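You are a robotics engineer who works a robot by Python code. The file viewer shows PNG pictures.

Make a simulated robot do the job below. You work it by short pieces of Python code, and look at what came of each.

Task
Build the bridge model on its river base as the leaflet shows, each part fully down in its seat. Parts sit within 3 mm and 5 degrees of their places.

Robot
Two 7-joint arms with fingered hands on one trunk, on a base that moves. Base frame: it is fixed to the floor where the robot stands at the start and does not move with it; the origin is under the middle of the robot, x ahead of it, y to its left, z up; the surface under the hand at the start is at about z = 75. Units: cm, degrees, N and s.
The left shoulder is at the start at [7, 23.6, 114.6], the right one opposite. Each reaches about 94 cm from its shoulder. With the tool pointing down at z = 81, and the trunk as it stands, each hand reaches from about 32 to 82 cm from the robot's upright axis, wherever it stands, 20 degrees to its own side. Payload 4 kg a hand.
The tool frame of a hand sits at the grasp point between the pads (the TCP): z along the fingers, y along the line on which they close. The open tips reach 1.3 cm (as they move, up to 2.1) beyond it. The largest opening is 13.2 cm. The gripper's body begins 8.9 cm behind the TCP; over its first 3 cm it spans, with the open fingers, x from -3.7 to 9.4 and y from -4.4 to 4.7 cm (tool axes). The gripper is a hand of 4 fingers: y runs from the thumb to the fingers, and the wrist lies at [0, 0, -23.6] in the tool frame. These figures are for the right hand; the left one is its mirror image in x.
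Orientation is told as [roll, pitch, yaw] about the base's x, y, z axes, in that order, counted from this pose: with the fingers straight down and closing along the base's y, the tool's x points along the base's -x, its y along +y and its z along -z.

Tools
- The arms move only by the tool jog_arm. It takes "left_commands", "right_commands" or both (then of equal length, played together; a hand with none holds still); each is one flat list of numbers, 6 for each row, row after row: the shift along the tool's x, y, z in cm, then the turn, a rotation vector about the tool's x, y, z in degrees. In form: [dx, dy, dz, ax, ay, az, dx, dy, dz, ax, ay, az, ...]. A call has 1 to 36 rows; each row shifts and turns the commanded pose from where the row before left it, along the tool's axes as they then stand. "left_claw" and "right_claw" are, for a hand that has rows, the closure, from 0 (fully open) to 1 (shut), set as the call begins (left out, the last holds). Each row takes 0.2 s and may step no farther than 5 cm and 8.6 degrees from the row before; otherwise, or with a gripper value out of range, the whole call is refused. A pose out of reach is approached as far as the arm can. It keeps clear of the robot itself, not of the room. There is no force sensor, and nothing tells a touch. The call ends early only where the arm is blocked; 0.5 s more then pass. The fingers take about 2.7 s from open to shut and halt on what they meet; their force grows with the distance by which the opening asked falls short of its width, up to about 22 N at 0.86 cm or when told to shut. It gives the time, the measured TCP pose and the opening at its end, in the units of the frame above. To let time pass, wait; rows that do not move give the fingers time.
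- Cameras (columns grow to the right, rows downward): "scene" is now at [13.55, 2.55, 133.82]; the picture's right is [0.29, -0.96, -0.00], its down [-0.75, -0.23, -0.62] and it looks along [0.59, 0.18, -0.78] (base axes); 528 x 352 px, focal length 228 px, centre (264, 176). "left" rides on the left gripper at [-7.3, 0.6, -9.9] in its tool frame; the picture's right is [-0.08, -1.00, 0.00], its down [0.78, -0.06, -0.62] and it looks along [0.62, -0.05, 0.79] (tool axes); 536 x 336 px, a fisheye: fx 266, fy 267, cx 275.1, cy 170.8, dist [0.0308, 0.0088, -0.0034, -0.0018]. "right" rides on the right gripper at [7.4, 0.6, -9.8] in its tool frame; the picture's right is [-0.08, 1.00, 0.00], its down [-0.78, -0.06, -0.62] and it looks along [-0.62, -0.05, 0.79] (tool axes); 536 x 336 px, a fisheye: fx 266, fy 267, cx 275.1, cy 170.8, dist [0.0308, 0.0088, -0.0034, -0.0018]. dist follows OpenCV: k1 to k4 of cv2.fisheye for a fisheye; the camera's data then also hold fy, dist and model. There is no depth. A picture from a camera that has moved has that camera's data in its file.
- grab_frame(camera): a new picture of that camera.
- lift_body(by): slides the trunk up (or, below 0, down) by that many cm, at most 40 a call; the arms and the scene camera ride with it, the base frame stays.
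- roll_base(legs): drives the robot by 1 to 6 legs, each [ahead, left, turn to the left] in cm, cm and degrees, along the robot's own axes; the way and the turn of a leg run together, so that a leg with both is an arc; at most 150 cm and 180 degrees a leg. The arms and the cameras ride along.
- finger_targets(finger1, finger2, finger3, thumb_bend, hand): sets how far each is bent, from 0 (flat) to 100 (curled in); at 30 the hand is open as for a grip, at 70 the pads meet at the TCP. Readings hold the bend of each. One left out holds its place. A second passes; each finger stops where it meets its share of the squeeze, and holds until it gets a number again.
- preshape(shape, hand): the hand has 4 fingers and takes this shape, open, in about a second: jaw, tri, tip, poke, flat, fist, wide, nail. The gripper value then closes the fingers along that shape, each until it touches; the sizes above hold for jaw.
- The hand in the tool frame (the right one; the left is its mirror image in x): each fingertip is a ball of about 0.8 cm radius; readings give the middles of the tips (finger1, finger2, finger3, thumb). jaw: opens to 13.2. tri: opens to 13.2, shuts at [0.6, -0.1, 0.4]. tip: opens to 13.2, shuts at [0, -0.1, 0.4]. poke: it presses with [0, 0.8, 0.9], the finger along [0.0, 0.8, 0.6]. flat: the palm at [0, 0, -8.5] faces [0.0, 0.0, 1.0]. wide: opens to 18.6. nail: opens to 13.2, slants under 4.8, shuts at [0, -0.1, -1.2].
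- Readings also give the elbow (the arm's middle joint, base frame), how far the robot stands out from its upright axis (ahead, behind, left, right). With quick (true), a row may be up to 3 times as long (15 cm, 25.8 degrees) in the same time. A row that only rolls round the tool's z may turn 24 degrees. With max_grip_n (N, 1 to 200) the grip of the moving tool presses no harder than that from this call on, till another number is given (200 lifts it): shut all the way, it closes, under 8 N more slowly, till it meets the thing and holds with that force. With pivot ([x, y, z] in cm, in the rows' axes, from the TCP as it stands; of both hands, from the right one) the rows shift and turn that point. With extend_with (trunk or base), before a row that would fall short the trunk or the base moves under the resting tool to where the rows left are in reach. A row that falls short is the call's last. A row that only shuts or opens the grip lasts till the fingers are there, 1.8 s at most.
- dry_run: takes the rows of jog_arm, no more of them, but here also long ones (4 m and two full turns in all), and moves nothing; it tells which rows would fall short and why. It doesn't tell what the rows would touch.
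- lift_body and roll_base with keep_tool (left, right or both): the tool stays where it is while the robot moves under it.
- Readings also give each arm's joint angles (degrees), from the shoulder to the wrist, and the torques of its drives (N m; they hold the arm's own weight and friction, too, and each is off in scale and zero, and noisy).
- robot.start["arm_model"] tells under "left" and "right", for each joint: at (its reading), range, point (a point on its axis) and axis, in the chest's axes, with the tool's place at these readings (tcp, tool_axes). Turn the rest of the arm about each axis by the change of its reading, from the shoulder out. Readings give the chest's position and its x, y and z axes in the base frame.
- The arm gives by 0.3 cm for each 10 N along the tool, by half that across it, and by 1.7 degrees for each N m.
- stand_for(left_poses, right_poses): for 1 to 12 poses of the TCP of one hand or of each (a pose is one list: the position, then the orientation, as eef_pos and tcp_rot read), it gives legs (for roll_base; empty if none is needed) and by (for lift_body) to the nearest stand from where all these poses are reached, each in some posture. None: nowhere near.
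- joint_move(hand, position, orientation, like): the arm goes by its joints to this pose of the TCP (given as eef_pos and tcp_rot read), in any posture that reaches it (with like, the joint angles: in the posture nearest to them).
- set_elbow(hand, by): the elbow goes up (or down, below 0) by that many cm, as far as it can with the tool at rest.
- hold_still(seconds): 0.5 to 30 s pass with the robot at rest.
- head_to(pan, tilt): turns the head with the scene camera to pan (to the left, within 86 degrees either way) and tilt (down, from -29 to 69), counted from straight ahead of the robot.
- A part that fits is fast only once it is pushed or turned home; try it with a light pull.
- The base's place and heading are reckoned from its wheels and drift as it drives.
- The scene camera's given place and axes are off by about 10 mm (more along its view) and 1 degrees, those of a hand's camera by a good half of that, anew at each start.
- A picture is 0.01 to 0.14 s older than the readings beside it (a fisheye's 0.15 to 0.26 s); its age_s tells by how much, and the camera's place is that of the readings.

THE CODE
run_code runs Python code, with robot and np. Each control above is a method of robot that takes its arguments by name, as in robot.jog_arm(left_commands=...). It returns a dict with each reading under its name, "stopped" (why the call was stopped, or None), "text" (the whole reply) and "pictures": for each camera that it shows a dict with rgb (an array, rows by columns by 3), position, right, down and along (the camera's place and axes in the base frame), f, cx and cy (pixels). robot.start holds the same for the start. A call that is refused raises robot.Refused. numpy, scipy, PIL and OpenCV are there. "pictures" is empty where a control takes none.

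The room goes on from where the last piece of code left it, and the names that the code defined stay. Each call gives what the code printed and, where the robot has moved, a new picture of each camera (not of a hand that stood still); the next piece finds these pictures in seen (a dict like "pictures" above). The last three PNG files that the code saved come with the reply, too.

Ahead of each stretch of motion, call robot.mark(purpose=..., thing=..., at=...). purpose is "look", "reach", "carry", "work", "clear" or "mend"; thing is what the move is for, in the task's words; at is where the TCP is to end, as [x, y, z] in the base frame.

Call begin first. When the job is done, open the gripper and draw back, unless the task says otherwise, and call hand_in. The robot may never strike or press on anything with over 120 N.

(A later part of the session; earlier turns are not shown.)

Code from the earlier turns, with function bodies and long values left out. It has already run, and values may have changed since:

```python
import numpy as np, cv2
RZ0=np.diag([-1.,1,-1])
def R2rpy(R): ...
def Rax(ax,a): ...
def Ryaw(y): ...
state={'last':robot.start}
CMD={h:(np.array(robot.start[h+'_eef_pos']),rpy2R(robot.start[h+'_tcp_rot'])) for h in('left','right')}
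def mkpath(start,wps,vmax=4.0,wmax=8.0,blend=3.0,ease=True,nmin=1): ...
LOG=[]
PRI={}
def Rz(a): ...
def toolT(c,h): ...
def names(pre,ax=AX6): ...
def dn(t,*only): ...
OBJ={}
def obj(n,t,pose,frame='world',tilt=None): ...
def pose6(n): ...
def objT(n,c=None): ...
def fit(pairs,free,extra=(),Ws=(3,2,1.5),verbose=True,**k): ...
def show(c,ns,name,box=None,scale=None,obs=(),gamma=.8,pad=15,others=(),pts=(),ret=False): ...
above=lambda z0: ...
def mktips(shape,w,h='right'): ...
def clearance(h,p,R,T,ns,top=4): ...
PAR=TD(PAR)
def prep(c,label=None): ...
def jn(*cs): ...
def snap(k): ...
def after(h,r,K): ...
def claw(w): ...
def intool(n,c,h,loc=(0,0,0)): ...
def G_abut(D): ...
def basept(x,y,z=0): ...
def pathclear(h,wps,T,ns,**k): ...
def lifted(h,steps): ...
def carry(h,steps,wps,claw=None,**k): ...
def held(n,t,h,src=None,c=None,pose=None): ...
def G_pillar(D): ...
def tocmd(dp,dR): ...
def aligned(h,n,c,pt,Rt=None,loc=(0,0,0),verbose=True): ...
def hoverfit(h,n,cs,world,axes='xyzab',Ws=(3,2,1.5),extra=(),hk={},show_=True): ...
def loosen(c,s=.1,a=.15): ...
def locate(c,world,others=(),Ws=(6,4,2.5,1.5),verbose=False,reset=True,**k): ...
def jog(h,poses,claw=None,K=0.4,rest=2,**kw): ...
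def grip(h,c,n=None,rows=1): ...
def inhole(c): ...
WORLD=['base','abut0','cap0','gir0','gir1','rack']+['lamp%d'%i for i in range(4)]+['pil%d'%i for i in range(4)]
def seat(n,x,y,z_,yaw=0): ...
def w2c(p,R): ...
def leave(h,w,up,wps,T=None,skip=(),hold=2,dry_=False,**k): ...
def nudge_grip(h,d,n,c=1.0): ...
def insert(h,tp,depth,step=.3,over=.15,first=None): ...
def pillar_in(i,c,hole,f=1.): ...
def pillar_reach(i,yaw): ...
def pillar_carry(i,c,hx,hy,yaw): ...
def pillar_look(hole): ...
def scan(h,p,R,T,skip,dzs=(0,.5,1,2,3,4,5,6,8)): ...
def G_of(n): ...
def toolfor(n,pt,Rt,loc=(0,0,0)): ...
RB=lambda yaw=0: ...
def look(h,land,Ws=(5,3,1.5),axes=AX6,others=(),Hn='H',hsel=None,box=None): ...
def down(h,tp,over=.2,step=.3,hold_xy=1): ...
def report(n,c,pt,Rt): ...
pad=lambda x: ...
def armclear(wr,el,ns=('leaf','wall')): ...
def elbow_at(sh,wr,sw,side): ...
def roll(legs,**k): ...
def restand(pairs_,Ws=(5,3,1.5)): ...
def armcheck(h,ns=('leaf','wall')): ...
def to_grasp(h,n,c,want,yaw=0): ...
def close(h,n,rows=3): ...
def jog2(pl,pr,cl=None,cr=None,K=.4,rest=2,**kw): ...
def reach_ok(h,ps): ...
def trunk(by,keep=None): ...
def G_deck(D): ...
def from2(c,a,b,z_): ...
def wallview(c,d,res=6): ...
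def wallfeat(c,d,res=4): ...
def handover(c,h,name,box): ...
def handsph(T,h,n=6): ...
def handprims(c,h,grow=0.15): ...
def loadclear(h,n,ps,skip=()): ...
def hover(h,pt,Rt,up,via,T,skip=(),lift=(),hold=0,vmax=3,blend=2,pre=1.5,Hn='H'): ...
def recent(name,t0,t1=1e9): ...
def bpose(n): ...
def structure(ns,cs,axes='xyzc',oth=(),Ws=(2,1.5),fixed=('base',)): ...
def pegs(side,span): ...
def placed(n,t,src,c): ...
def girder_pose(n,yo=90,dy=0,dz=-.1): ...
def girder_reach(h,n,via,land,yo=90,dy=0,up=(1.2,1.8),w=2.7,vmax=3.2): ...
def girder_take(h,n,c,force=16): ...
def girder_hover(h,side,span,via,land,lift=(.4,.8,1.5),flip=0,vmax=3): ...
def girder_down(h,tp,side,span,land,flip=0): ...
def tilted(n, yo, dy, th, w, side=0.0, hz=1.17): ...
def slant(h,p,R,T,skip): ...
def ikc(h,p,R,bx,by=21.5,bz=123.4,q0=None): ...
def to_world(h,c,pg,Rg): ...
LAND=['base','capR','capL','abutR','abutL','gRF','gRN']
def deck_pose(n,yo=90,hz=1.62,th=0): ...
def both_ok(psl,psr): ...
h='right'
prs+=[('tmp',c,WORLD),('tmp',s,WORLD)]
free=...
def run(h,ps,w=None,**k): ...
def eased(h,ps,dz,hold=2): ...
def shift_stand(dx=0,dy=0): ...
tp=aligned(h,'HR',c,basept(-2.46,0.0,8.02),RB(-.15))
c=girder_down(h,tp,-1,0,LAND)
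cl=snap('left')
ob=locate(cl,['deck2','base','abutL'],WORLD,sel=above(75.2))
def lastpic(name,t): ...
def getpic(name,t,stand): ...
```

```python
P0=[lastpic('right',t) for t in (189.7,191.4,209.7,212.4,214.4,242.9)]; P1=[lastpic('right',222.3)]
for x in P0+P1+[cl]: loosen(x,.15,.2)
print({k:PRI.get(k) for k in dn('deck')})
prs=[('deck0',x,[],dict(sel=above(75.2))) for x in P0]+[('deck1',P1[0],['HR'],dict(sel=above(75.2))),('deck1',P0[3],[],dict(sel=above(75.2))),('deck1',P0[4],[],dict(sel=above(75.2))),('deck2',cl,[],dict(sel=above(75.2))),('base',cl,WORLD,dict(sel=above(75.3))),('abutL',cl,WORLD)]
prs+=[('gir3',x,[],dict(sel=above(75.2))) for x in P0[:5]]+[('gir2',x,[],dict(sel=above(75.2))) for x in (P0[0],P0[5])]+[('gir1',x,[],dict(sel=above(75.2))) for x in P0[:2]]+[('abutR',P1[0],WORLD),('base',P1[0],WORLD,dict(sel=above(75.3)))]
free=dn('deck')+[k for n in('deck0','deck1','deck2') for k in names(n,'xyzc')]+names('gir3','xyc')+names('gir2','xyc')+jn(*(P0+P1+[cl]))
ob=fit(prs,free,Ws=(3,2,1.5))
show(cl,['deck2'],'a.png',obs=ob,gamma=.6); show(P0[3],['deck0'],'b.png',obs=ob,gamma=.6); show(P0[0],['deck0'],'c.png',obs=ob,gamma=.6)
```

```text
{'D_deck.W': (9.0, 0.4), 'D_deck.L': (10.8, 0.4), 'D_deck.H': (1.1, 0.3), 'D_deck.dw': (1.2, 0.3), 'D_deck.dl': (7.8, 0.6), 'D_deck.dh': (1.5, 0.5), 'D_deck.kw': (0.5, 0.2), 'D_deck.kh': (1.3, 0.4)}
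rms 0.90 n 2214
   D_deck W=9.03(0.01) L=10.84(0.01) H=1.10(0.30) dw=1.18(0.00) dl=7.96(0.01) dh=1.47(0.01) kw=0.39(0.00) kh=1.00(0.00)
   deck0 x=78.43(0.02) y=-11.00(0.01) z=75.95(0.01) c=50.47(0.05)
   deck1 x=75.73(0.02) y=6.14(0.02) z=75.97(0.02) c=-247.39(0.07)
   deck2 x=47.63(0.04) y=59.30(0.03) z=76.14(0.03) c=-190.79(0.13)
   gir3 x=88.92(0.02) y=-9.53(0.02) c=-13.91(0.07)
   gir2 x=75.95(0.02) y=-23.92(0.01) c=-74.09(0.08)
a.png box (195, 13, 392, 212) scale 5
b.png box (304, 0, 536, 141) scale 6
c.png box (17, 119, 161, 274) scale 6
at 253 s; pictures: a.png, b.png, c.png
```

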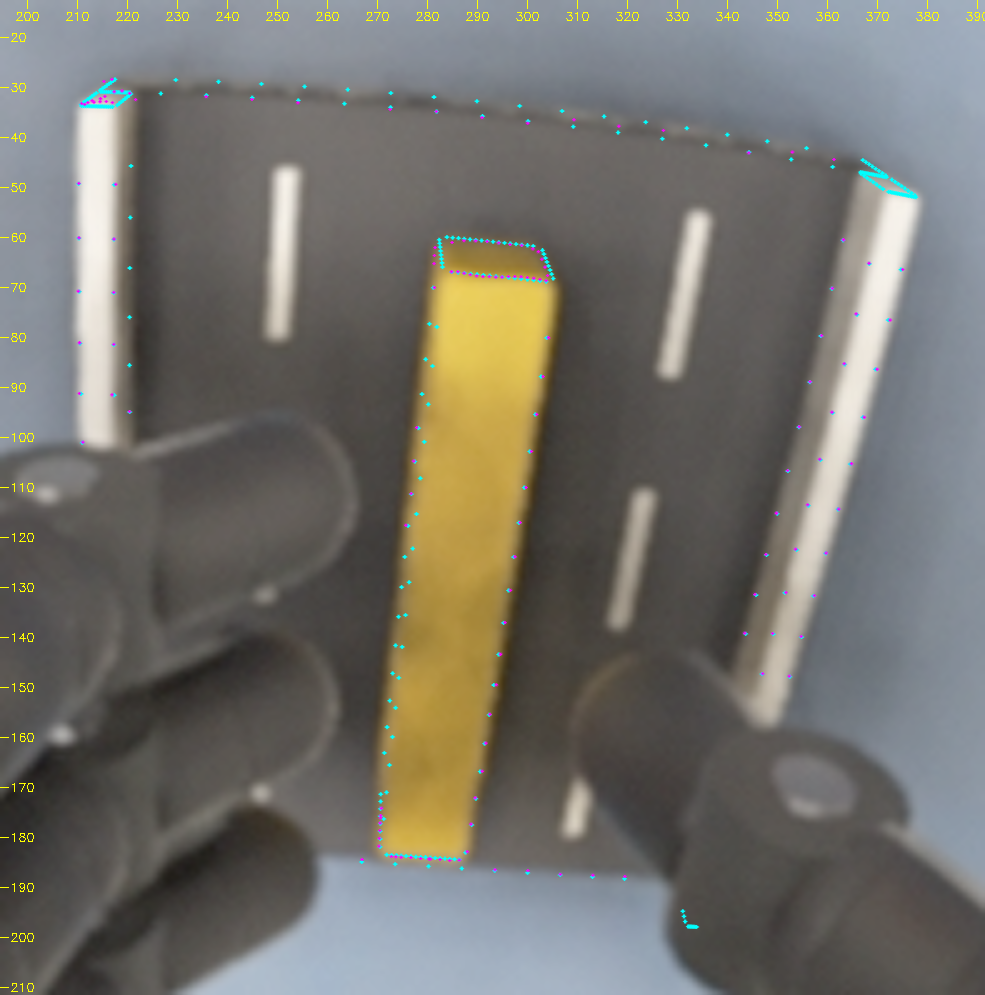

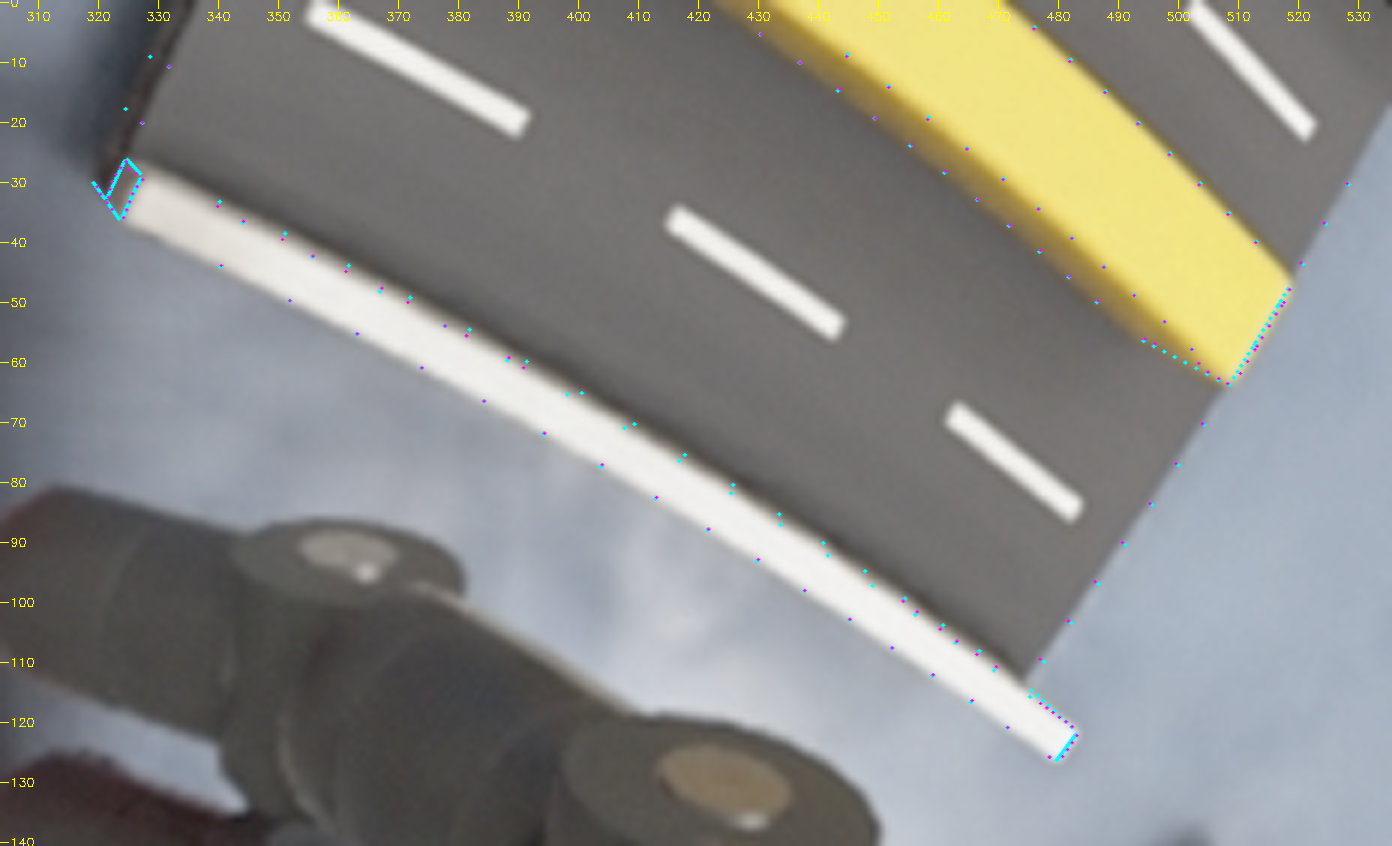

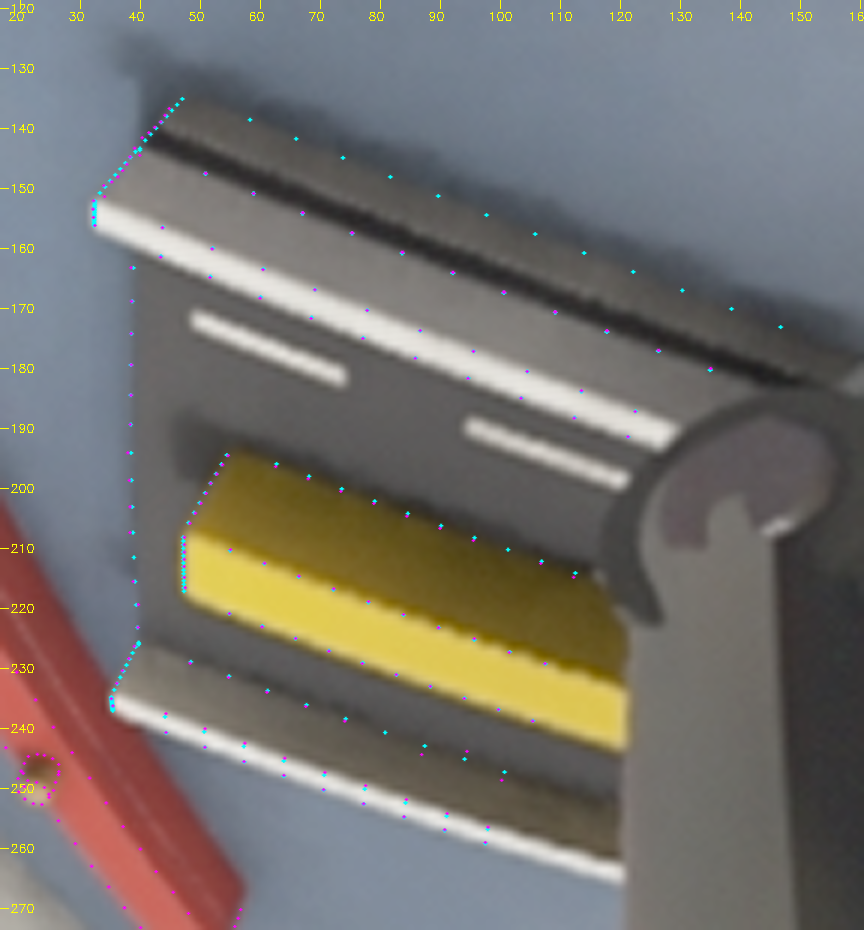

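```python
for k,v in dict(W=9.01,L=10.83,H=1.11,dw=1.19,dl=7.97,dh=1.48,kw=.4,kh=1.0).items(): PAR['D_deck.'+k]=v
ob=fit([('deck2',cl,[],dict(sel=above(75.2)))],names('deck2','xyzc'),Ws=(2,1.5))
def deck_pose(n,yo=90,hz=1.6,th=3.5):
    q,Q=objT(n); Rg=Q@Rz(yo)@Rax([1,0,0],th)@RZ0; return q+[0,0,hz]+Q@Rz(yo)@[0,.03,0],Rg
pdL,RdL=deck_pose('deck2',-90); pdR,RdR=deck_pose('deck1',-90); print(np.round(pdR,2),np.round(R2rpy(RdR),1),np.round(R2rpy(RdL),1))
for hh,p,R in(('left',pdL,RdL),('right',pdR,RdR)): print(hh,scan(hh,p,R,mktips('jaw',2.5,hh),[]))
tl_=to_world('left',cl,pdL,RdL); print(np.round(tl_[0]-CMD['left'][0],2))
via=[w2c([47,19,91],Ryaw(80)),w2c([60,9,90],Ryaw(52)),w2c(pdR+[-2,0,8],Rz(3)@RdR)]
psr=eased('right',leave('right',2.5,[1.4,1.8],via+[w2c(pdR+[0,0,3.5],RdR),w2c(pdR,RdR)],mktips('jaw',2.5),vmax=3.2,blend=2,dry_=True),.22)
psl=[CMD['left']]*(len(psr)-7)+mkpath(CMD['left'],[(tl_[0]+[0,0,1.7],tl_[1]),tl_],vmax=.55,wmax=1.2,blend=.3)
print(len(psl),len(psr),both_ok(psl,psr)); p,R=toolT(c,'right'); print(clearance('right',p,R,mktips('jaw',2.5),WORLD))
```

```text
rms 1.08 n 141
   deck2 x=47.63(0.00) y=59.31(0.00) z=76.17(0.01) c=-190.78(0.06)
[75.72  6.17 77.57] [ 3.5  0.  22.6] [ 3.5  0.  79.2]
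left [('deck2', 0.17), ('abutL', 9), ('base', 9), ('leaf', 9)]
right [('deck1', 0.17), ('deck0', 5.63), ('foot', 9), ('leaf', 9)]
[ 0.02 -0.16 -3.15]
20 rows; clearance [('deck1', (0.17, 19)), ('gMN', (1.84, 3)), ('gMF', (2.19, 3)), ('gRN', (3.43, 4)), ('capR', (3.57, 3))]
every row is in reach
left fingertips at the last pose, as now bent (base frame): [[46.1, 61.7, 77.1], [45.6, 59.4, 77.1], [45.2, 57.2, 77.1], [49.8, 58.6, 77.1]]
right fingertips at the last pose, as now bent (base frame): [[73.2, 6.5, 77.2], [75.3, 7.3, 77.2], [77.4, 8.2, 77.2], [76.3, 4.9, 77.2]]
21 20 True
[('gMF', 0.16), ('gMN', 0.4), ('capR', 1.12), ('capL', 1.22)]
at 253 s; pictures: scene
```

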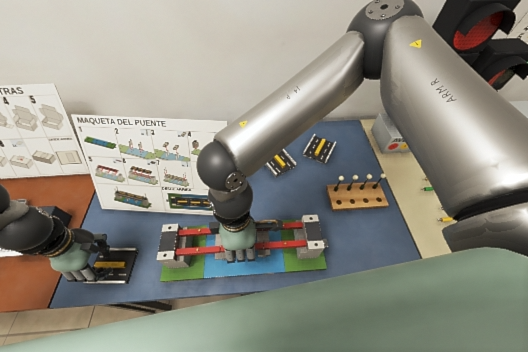

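```python
robot.mark(purpose='reach',thing='deck',at=list(np.round(pdR,1)))
r=jog2(psl[1:],psr,None,2.2,K=0)
cr=snap('right'); cl=snap('left')
ob=locate(cr,['deck1'],WORLD,sel=above(75.2)); print(intool('deck1',cr,'right'),r['right_fingertips']); show(cr,['deck1'],'a.png',box=(120,0,436,270),obs=ob,gamma=.6)
ob=locate(cl,['deck2'],WORLD,sel=above(75.2)); print(intool('deck2',cl,'left'),r['left_fingertips']); show(cl,['deck2'],'b.png',box=(140,0,456,270),obs=ob,gamma=.6)
```

```text
left t=257.5 pos [47.79 59.13 77.69] rot [ 3.2  0.3 79.2] err [0.25 0.04 0.19] [-0.1 -0.3 -0.1] w 2.42 
right t=257.5 pos [75.76  6.02 77.73] rot [ 3.3  0.3 22.7] err [ 0.04 -0.14  0.16] [-0.3  0.2  0. ] w 2.17 
locate right [-0.01 -0.03 -0.06  0.17 -0.21  0.14] rms 0.87 [173]
(array([-0.02, -0.01, -1.7 ]), array([-0. ,  3.3, 89.8])) [[2.3, 1.85, 0.44], [0.09, 1.89, 0.46], [-2.3, 1.88, 0.51], [-0.09, -2.0, 0.35]]
a.png box (120, 0, 436, 270) scale 3
locate left [-0.    0.14  0.19 -0.04  0.23 -0.05] rms 1.12 [192]
(array([ 0.03,  0.07, -1.71]), array([-0.3,  3.4, 90.2])) [[-2.21, 2.01, 0.52], [0.06, 2.03, 0.49], [2.27, 1.98, 0.54], [0.0, -2.06, 0.38]]
b.png box (140, 0, 456, 270) scale 3
at 258 s; pictures: scene, right, left, a.png, b.png
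```

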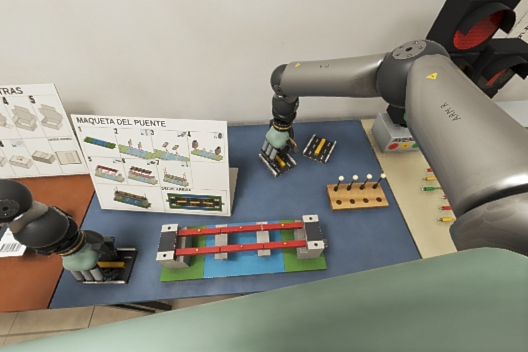

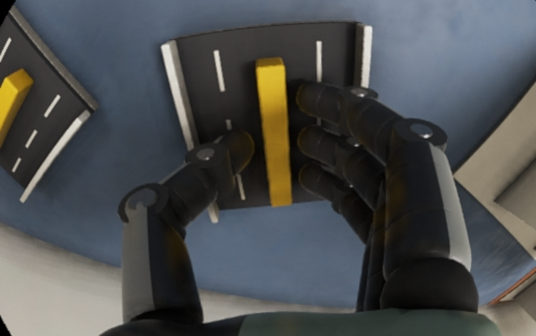

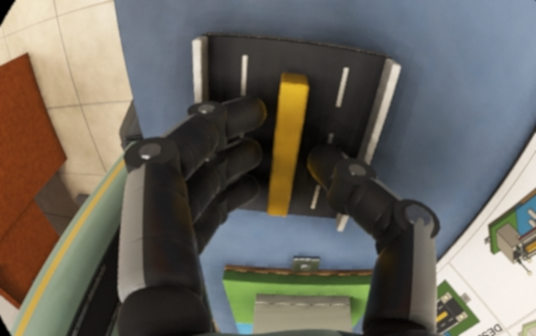

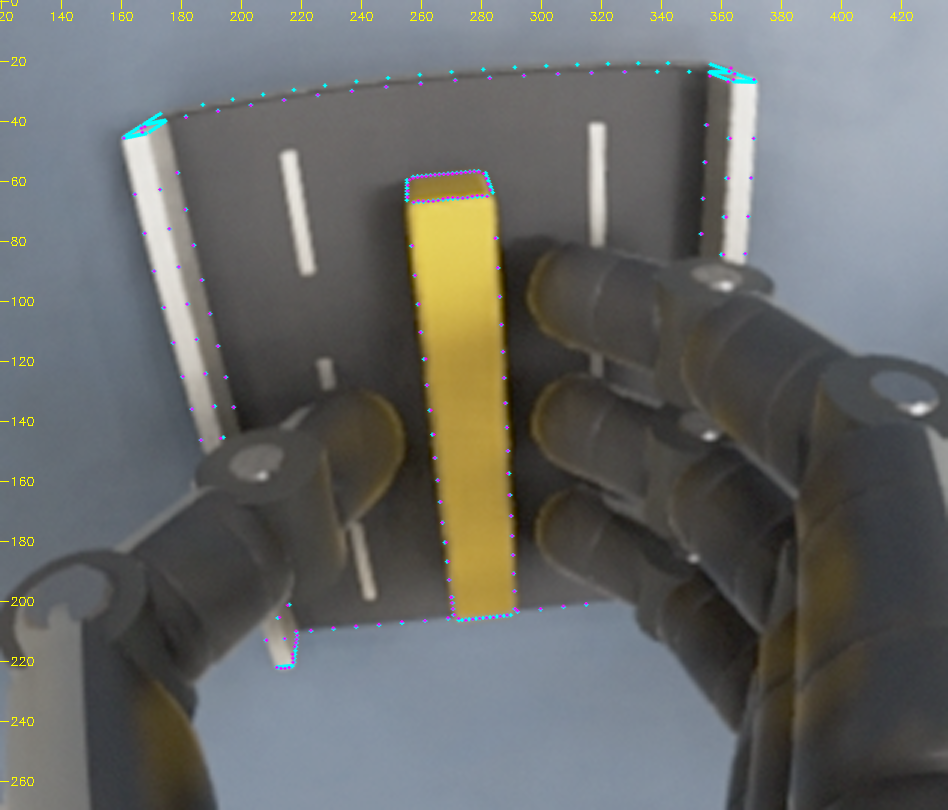

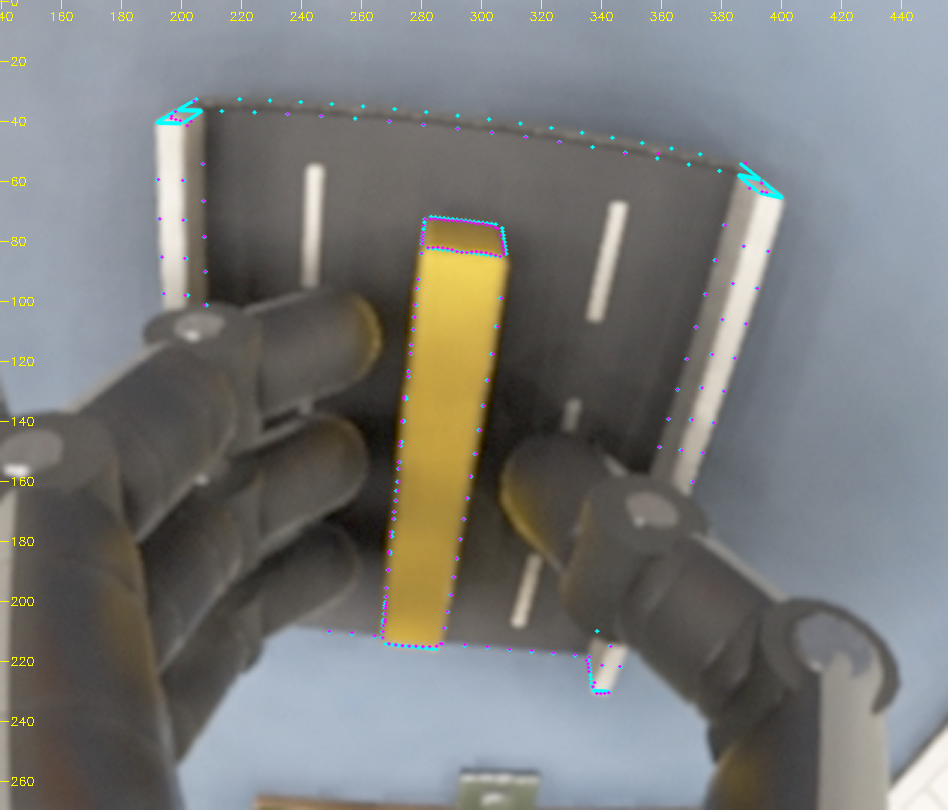

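```python
held('HR','deck','right','deck1',cr); held('HL','deck','left','deck2',cl)
r=jog2([CMD['left']]*3,[CMD['right']]*3,0,0,K=0,rest=0,max_grip_n=20)
print(r['left_fingertips'],r['right_fingertips'])
cr=snap('right'); cl=snap('left')
o=fit([('HR',cr)],names('HR'),Ws=(5,3,1.5)); show(cr,['HR'],'a.png',box=(120,0,436,270),obs=o,gamma=.6)
o=fit([('HL',cl)],names('HL'),Ws=(5,3,1.5)); show(cl,['HL'],'b.png',box=(140,0,456,270),obs=o,gamma=.6)
```

```text
left t=259.0 pos [47.6  58.93 77.56] rot [ 3.4  0.2 79.1] err [ 0.06 -0.16  0.06] [ 0.  -0.1 -0.2] w 0.8 
right t=259.0 pos [75.7   6.19 77.49] rot [ 3.4  0.2 22.9] err [-0.02  0.03 -0.08] [-0.2  0.1  0.2] w 0.84 
[[-2.39, 1.12, 0.5], [0.0, 1.07, 0.49], [2.34, 1.05, 0.53], [-0.07, -1.34, 0.28]] [[2.34, 1.15, 0.48], [-0.06, 1.12, 0.54], [-2.29, 1.16, 0.46], [0.03, -1.29, 0.31]]
rms 0.97 n 175
   HR x=-0.06(0.00) y=-0.07(0.00) z=-1.60(0.01) a=-3.53(0.13) b=-0.08(0.07) c=89.67(0.05)
a.png box (120, 0, 436, 270) scale 3
rms 1.06 n 171
   HL x=0.06(0.00) y=-0.01(0.00) z=-1.66(0.01) a=-3.74(0.13) b=-0.49(0.07) c=90.22(0.05)
b.png box (140, 0, 456, 270) scale 3
at 259 s; pictures: scene, right, left, a.png, b.png
```

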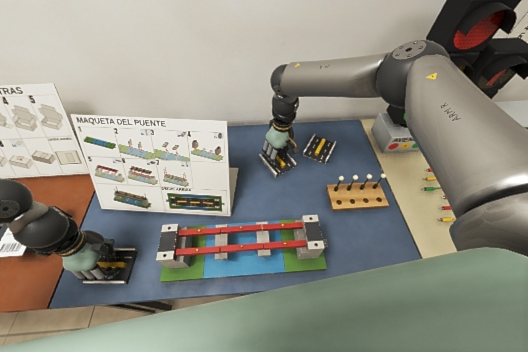

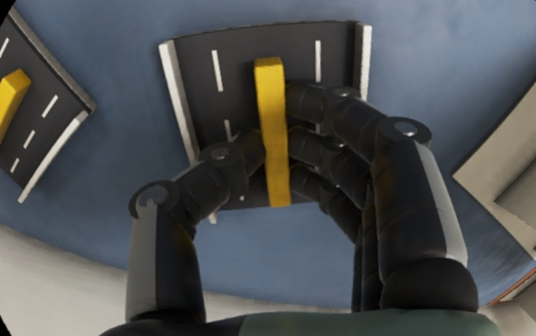

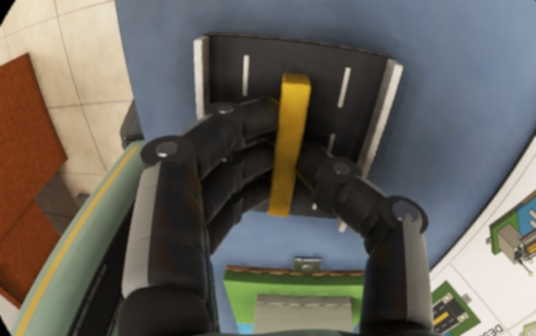

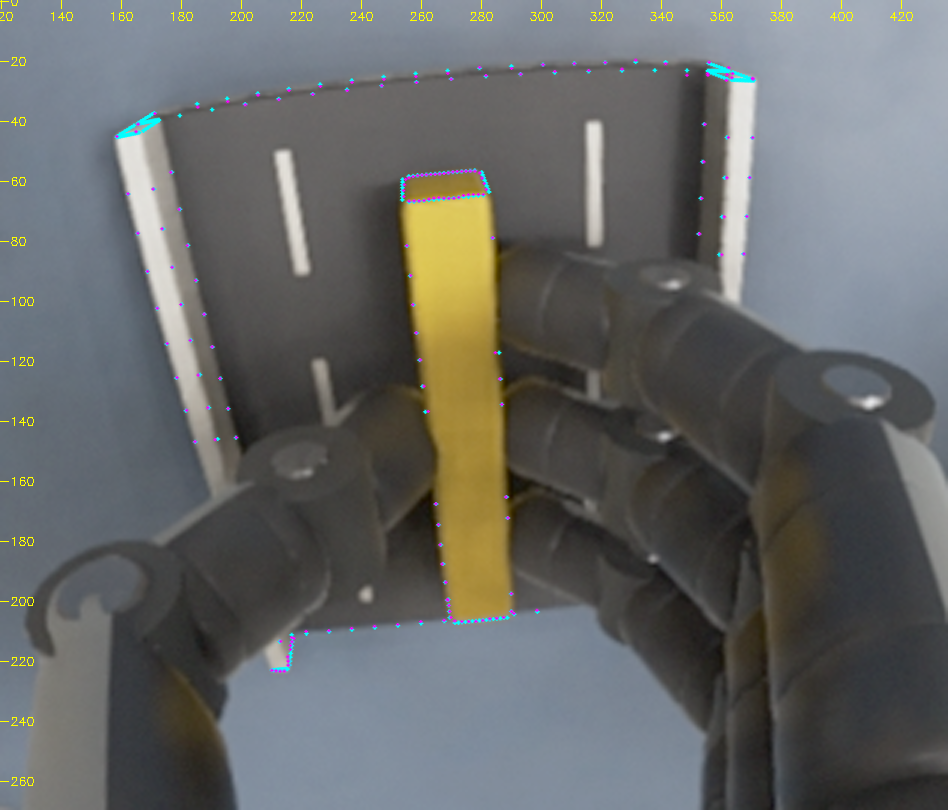

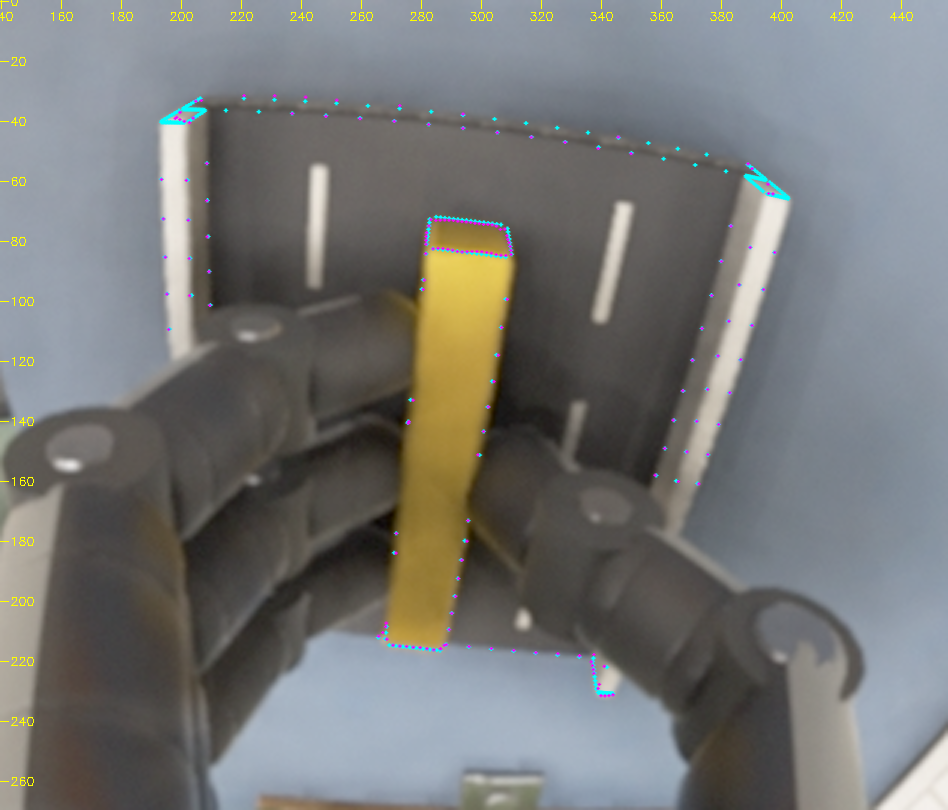

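```python
WORLD.remove('deck1'); WORLD.remove('deck2')
def deckseat(span):
    g={-1:('gRF','gRN'),0:('gMF','gMN'),1:('gLF','gLN')}[span]; A,B=objT(g[0])[0],objT(g[1])[0]; m=(A+B)/2; m[2]=PAR['base.z']+8.01+1.11; d=A-B
    yaw=np.degrees(np.arctan2(d[1],d[0])); print('span',span,'pegs %.2f apart'%np.linalg.norm(d),'mid',np.round(RB().T@(m-basept(0,0)),2),'yaw %.2f'%(yaw-PAR['base.c'])); return m,yaw-PAR['base.c']
mL,yL=deckseat(1); mR,yR=deckseat(-1)
tL=w2c(*toolfor('HL',mL+RB()@[0,-.4,.95],RB(180))); tR=w2c(*toolfor('HR',mR+RB()@[0,.4,.95],RB(180)))
pL,RL=CMD['left']; pR,RR=CMD['right']
psl=leave('left',None,[.5,.9,1.5],[(pL+[0,-1.5,11.5],RL),(tL[0]+[1,16,3.5],Rz(-2)@tL[1]),(tL[0]+[0,0,3.2],tL[1]),tL],mktips('jaw',1.1,'left'),hold=0,vmax=2.6,blend=2,dry_=True); loadclear('left','HL',psl[3:])
psr=leave('right',None,[.5,.9,1.5],[(pR+[-3,0,9],Rz(6)@RR),(tR[0]+[12,-1,3.2],Rz(-16)@tR[1]),(tR[0]+[0,0,3.],tR[1]),tR],mktips('jaw',1.1),hold=0,vmax=2.6,blend=2,dry_=True); loadclear('right','HR',psr[3:])
print(both_ok(psl,psr))
```

```text
span 1 pegs 5.03 apart mid [ 0.05 11.04  9.12] yaw -1.20
span -1 pegs 4.97 apart mid [  0.03 -10.99   9.12] yaw 0.53
19 rows; clearance [('gLF', (1.88, 18)), ('gLN', (2.21, 18)), ('abutL', (3.48, 18)), ('gMN', (3.66, 18)), ('capL', (3.92, 18))]
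load clearance [('abutL', (0.51, 15)), ('gLF', (0.94, 15)), ('gMF', (0.96, 15)), ('gMN', (0.96, 15))]
20 rows; clearance [('gRF', (1.89, 19)), ('gRN', (2.12, 19)), ('gMN', (3.55, 19)), ('abutR', (3.56, 19)), ('capR', (3.79, 19))]
load clearance [('abutR', (0.62, 16)), ('gMF', (0.96, 16)), ('gMN', (0.96, 16)), ('gRF', (0.99, 16))]
every row is in reach
left fingertips at the last pose, as now bent (base frame): [[46.3, 35.3, 87.9], [46.1, 33.0, 87.9], [45.8, 30.8, 87.9], [48.5, 32.8, 87.9]]
right fingertips at the last pose, as now bent (base frame): [[43.6, 9.8, 88.0], [43.8, 12.1, 88.0], [44.0, 14.4, 88.0], [46.2, 11.9, 88.0]]
True
at 259 s; pictures: scene
```

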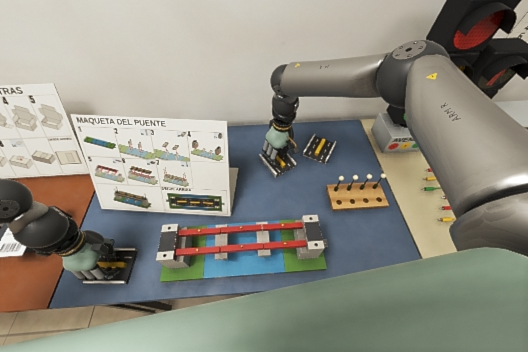

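```python
tL=w2c(*toolfor('HL',mL+RB()@[0,-.35,1.2],RB(180))); tR=w2c(*toolfor('HR',mR+RB()@[0,.35,1.2],RB(180)))
psl=leave('left',None,[.5,.9,1.5],[(pL+[0,-1.5,11.5],RL),(tL[0]+[1,16,3.3],Rz(-2)@tL[1]),(tL[0]+[0,0,3.],tL[1]),tL],mktips('jaw',1.1,'left'),hold=0,vmax=2.6,blend=2,dry_=True); loadclear('left','HL',psl[3:])
psr=leave('right',None,[.5,.9,1.5],[(pR+[-3,0,9],Rz(6)@RR),(tR[0]+[12,-1,3.],Rz(-16)@tR[1]),(tR[0]+[0,0,2.8],tR[1]),tR],mktips('jaw',1.1),hold=0,vmax=2.6,blend=2,dry_=True); loadclear('right','HR',psr[3:])
robot.mark(purpose='carry',thing='deck',at=list(np.round(mR+[0,0,1.6],1)))
r=jog2(psl,psr)
def look2(h,Hn,name,land=None,Ws=(6,4,3,1.5),others=('HR','HL')):
    c=snap(h); oth=[o for o in others if OBJ[o][1]==h]
    o2=fit([(Hn,c,[])],names(Hn),Ws=Ws)
    ob=locate(c,land or LAND,oth+WORLD,sel=above(75.3))
    o2=fit([(Hn,c,WORLD)],names(Hn),Ws=(2,1.5),verbose=False)
    show(c,[Hn]+(land or LAND),name,box=(0,0,536,336),scale=3,gamma=.65,obs=ob+o2,others=WORLD); return c
cl=look2('left','HL','a.png'); tpl=aligned('left','HL',cl,mL,RB(180))
cr=look2('right','HR','b.png'); tpr=aligned('right','HR',cr,mR,RB(180))
```

```text
19 rows; clearance [('gLF', (2.12, 18)), ('gLN', (2.43, 18)), ('abutL', (3.57, 18)), ('gMN', (3.88, 18)), ('capL', (4.16, 18))]
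load clearance [('abutL', (0.47, 15)), ('gLF', (1.19, 15)), ('gMF', (1.21, 15)), ('gMN', (1.21, 15))]
20 rows; clearance [('gRF', (2.13, 19)), ('gRN', (2.35, 19)), ('abutR', (3.64, 19)), ('gMN', (3.77, 19)), ('capR', (4.03, 19))]
load clearance [('abutR', (0.58, 16)), ('gMF', (1.21, 16)), ('gMN', (1.21, 16)), ('gRF', (1.24, 16))]
left t=264.1 pos [47.29 33.02 88.64] rot [ 3.5  0.4 83.4] err [0.11 0.02 0.04] [ 0.1 -0.2 -0.3] w 0.78 
right t=264.1 pos [44.94 11.79 88.65] rot [ 3.7  0.1 84.4] err [ 0.11 -0.11  0.1 ] [-0.   0.2  0.2] w 0.87 
rms 1.12 n 179
   HL x=0.06(0.00) y=-0.06(0.00) z=-1.64(0.01) a=-3.91(0.13) b=0.07(0.07) c=90.01(0.05)
locate left [-0.12 -0.06  0.04  0.07 -0.28 -0.01] rms 1.42 [9, 40, 17, 43, 39, 26, 15, 61, 45]
a.png box (0, 0, 536, 336) scale 3
part off target by [ 0.12 -0.38  1.26] turn needed [0.5 0.6 0.5]
rms 1.15 n 174
   HR x=-0.08(0.00) y=-0.08(0.00) z=-1.57(0.01) a=-3.99(0.14) b=0.02(0.08) c=89.98(0.04)
locate right [ 0.01 -0.11 -0.05  0.29 -0.15  0.18] rms 1.49 [18, 41, 20, 8, 24, 15, 34, 23, 51, 56]
b.png box (0, 0, 536, 336) scale 3
part off target by [0.14 0.19 1.27] turn needed [-0.1  0.4 -0.6]
at 264 s; pictures: scene, right, left, a.png, b.png
```

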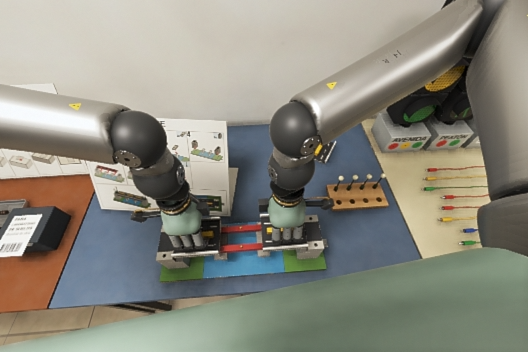

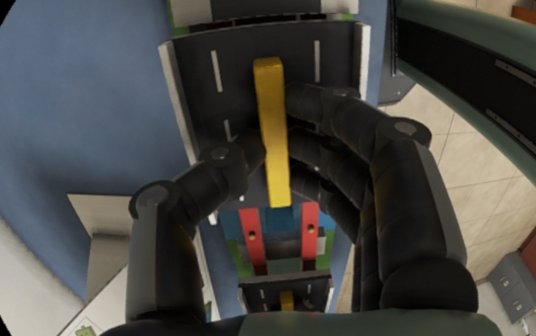

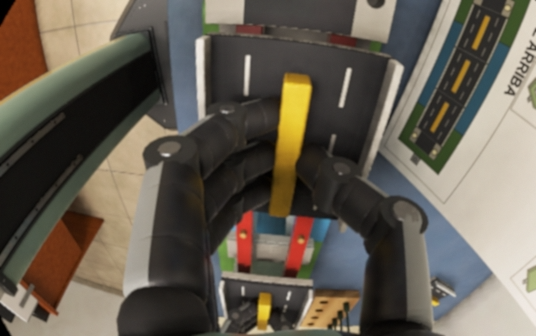

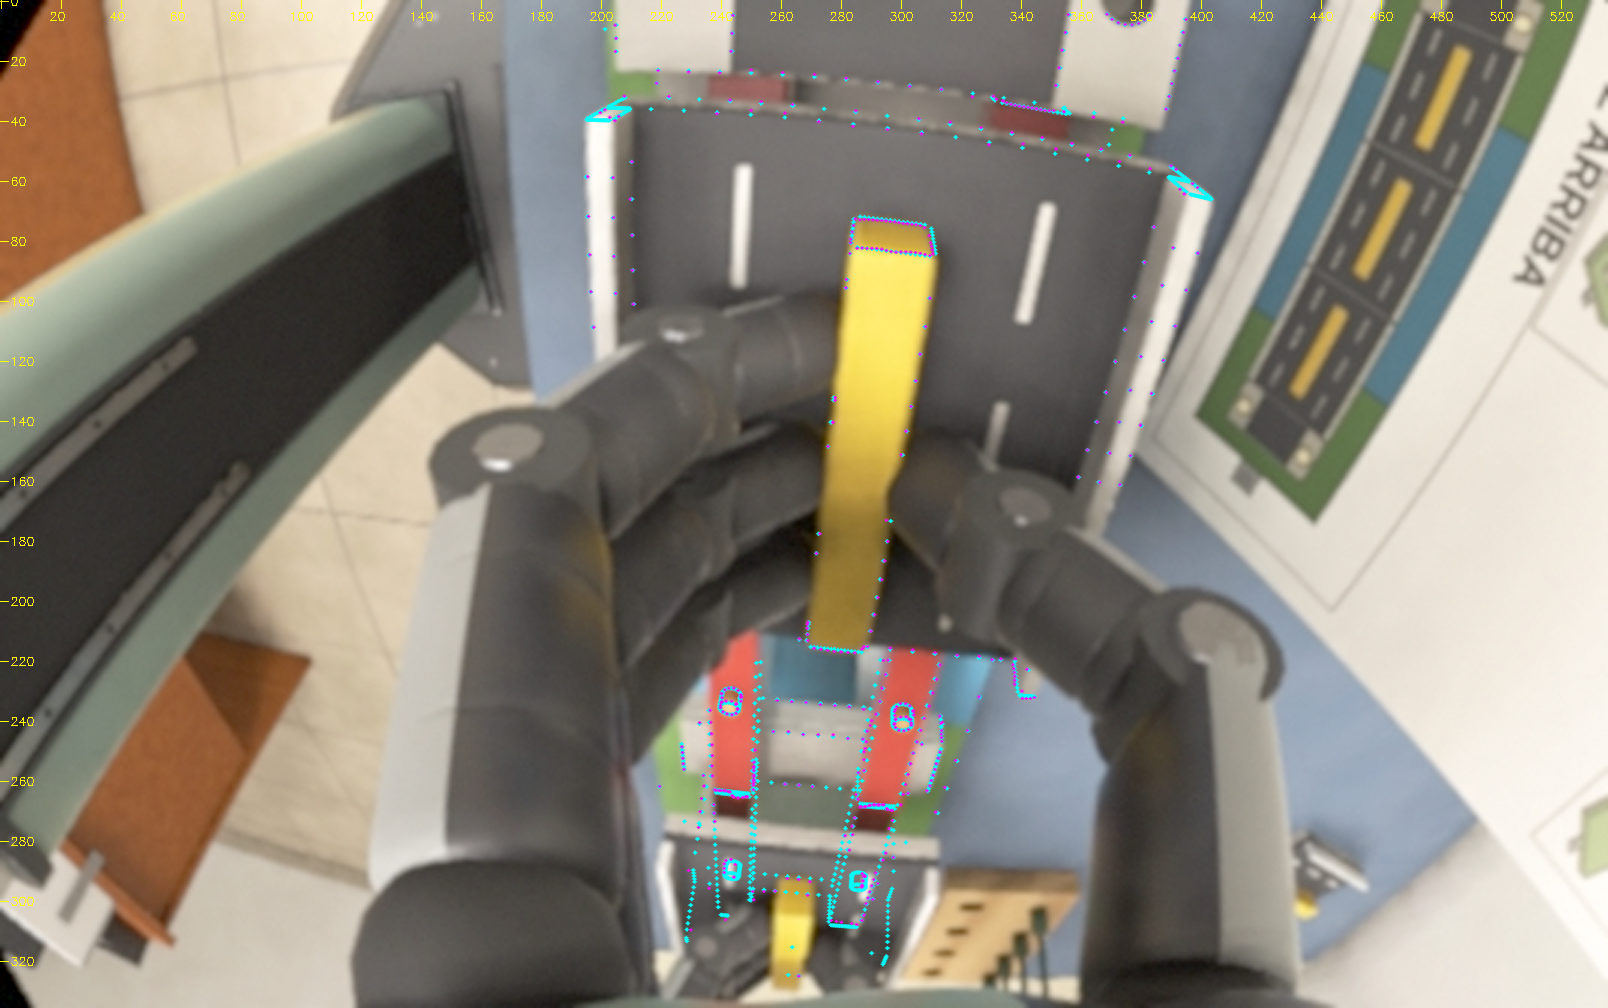

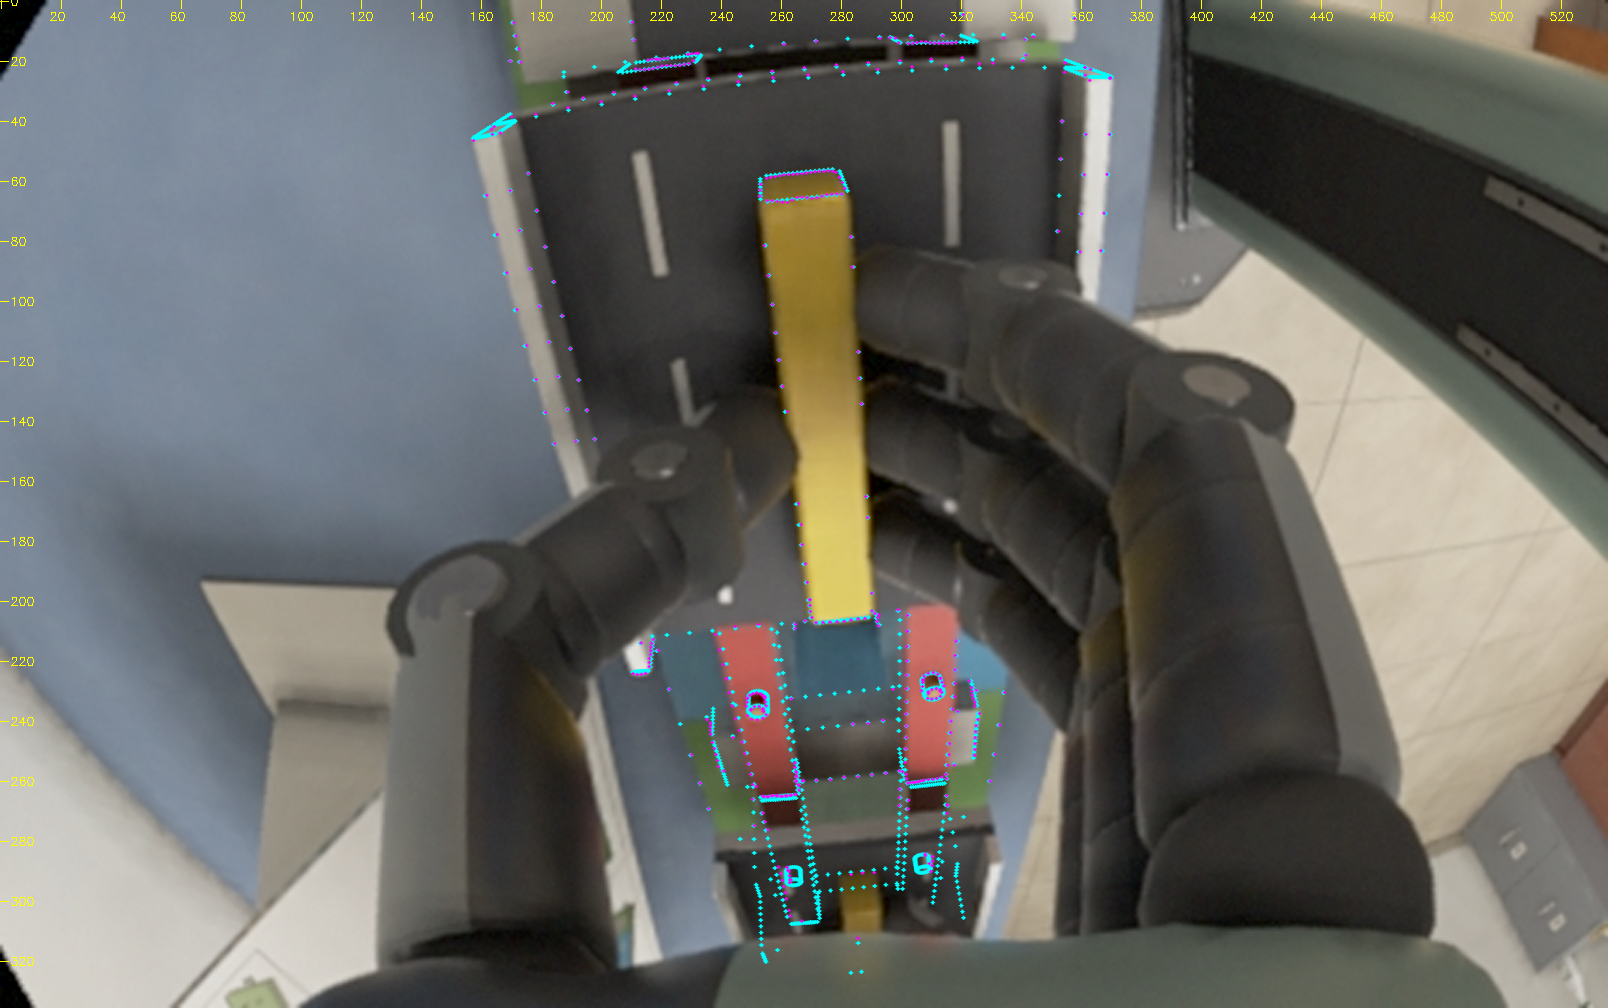

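```python
s257=[x for x in LOG if x['name']=='scene' and x['t']==259.0]
print(len(s257),[k for k in seen])
old=[lastpic('right',250.4),lastpic('right',253.0),lastpic('right',236.8),lastpic('left',225.7),lastpic('left',227.6)]
# world copies of the parts that were in the hand at those times
obj('o1','girder',[*basept(-2.44,.08,10.05),0,0,PAR['base.c']]); obj('o2','girder',[*basept(-2.2,10.7,9.3),0,0,PAR['base.c']])
prs=[]
GN=['gRF','gRN','gLF','gLN','gMF','gMN']; ST=['base','capR','capL','abutR','abutL']
W0=[n for n in WORLD if n not in GN]
for x,pres,oth in zip(old,(GN[:5],GN,['gRF','gRN','gLF','gLN','gMF'],GN[:3],GN[:4]),(['o1'],[],[],['o2'],[])):
    loosen(x,.15,.2)
    prs+=[(n,x,W0+pres+oth,dict(sel=above(75.3))) for n in ST+pres]
for x in (cl,cr):
    loosen(x,.15,.2); prs+=[(n,x,WORLD+['HL','HR'],dict(sel=above(75.3))) for n in ST+GN]
for n in GN: PRI[n+'.z']=(PAR['base.z']+8.01,.02)
free=[k for n in GN+ST[1:] for k in names(n,'xyzc')]+jn(*(old+[cl,cr]))
ob=fit(prs,free,Ws=(2.5,2,1.5),verbose=False)
for n in GN+ST[1:]: print(n,*bpose(n))
mL,yL=deckseat(1); mR,yR=deckseat(-1); deckseat(0)
print(pose6(cl['jit']).round(2),pose6(cr['jit']).round(2))
for hh,Hn,x,m_ in (('left','HL',cl,mL),('right','HR',cr,mR)): aligned(hh,Hn,x,m_,RB(180)); report(Hn,x,m_,RB(0))
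show(cl,['HL']+LAND,'a.png',box=(180,0,420,320),gamma=.65,obs=ob,others=WORLD+['HR']); show(cr,['HR']+LAND,'b.png',box=(140,0,380,320),gamma=.5,obs=ob,others=WORLD+['HL'])
```

```text
0 ['scene', 'right', 'left']
gRF [  2.51 -10.92   8.  ] [ 0.   0.  -0.5]
gRN [ -2.46 -10.93   8.  ] [ 0.   0.  -0.3]
gLF [ 2.57 11.01  8.03] [ 0.   0.  -0.3]
gLN [-2.43 11.05  8.02] [ 0.   0.  -0.4]
gMF [2.59 0.06 8.02] [ 0.   0.  -0.1]
gMN [-2.39 -0.01  8.02] [ 0.   0.  -0.3]
capR [ 0.04 -5.46  6.39] [-0.4 -0.1 -0. ]
capL [0.09 5.52 6.42] [0.  0.  0.6]
abutR [ -0.03 -17.61   9.13] [0.  0.  0.2]
abutL [ 0.05 17.72  9.14] [   0.     0.  -179.5]
span 1 pegs 5.00 apart mid [ 0.07 11.03  9.12] yaw -0.55
span -1 pegs 4.97 apart mid [  0.02 -10.92   9.12] yaw 0.13
span 0 pegs 4.98 apart mid [0.1  0.02 9.12] yaw 0.79
[-0.07 -0.04  0.05  0.05 -0.07  0.07] [ 0.03 -0.01 -0.05  0.21 -0.02  0.07]
part off target by [ 0.12 -0.36  1.27] turn needed [0.5 0.4 0.4]
OFF (base axes) [ 0.16 -0.34  1.27] angles [ -0.7   0.7 179.6]
part off target by [0.16 0.2  1.26] turn needed [-0.1  0.3 -0.5]
OFF (base axes) [0.13 0.22 1.26] angles [ 5.000e-01  1.000e-01 -1.795e+02]
a.png box (180, 0, 420, 320) scale 3
b.png box (140, 0, 380, 320) scale 3
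at 264 s; pictures: a.png, b.png
```

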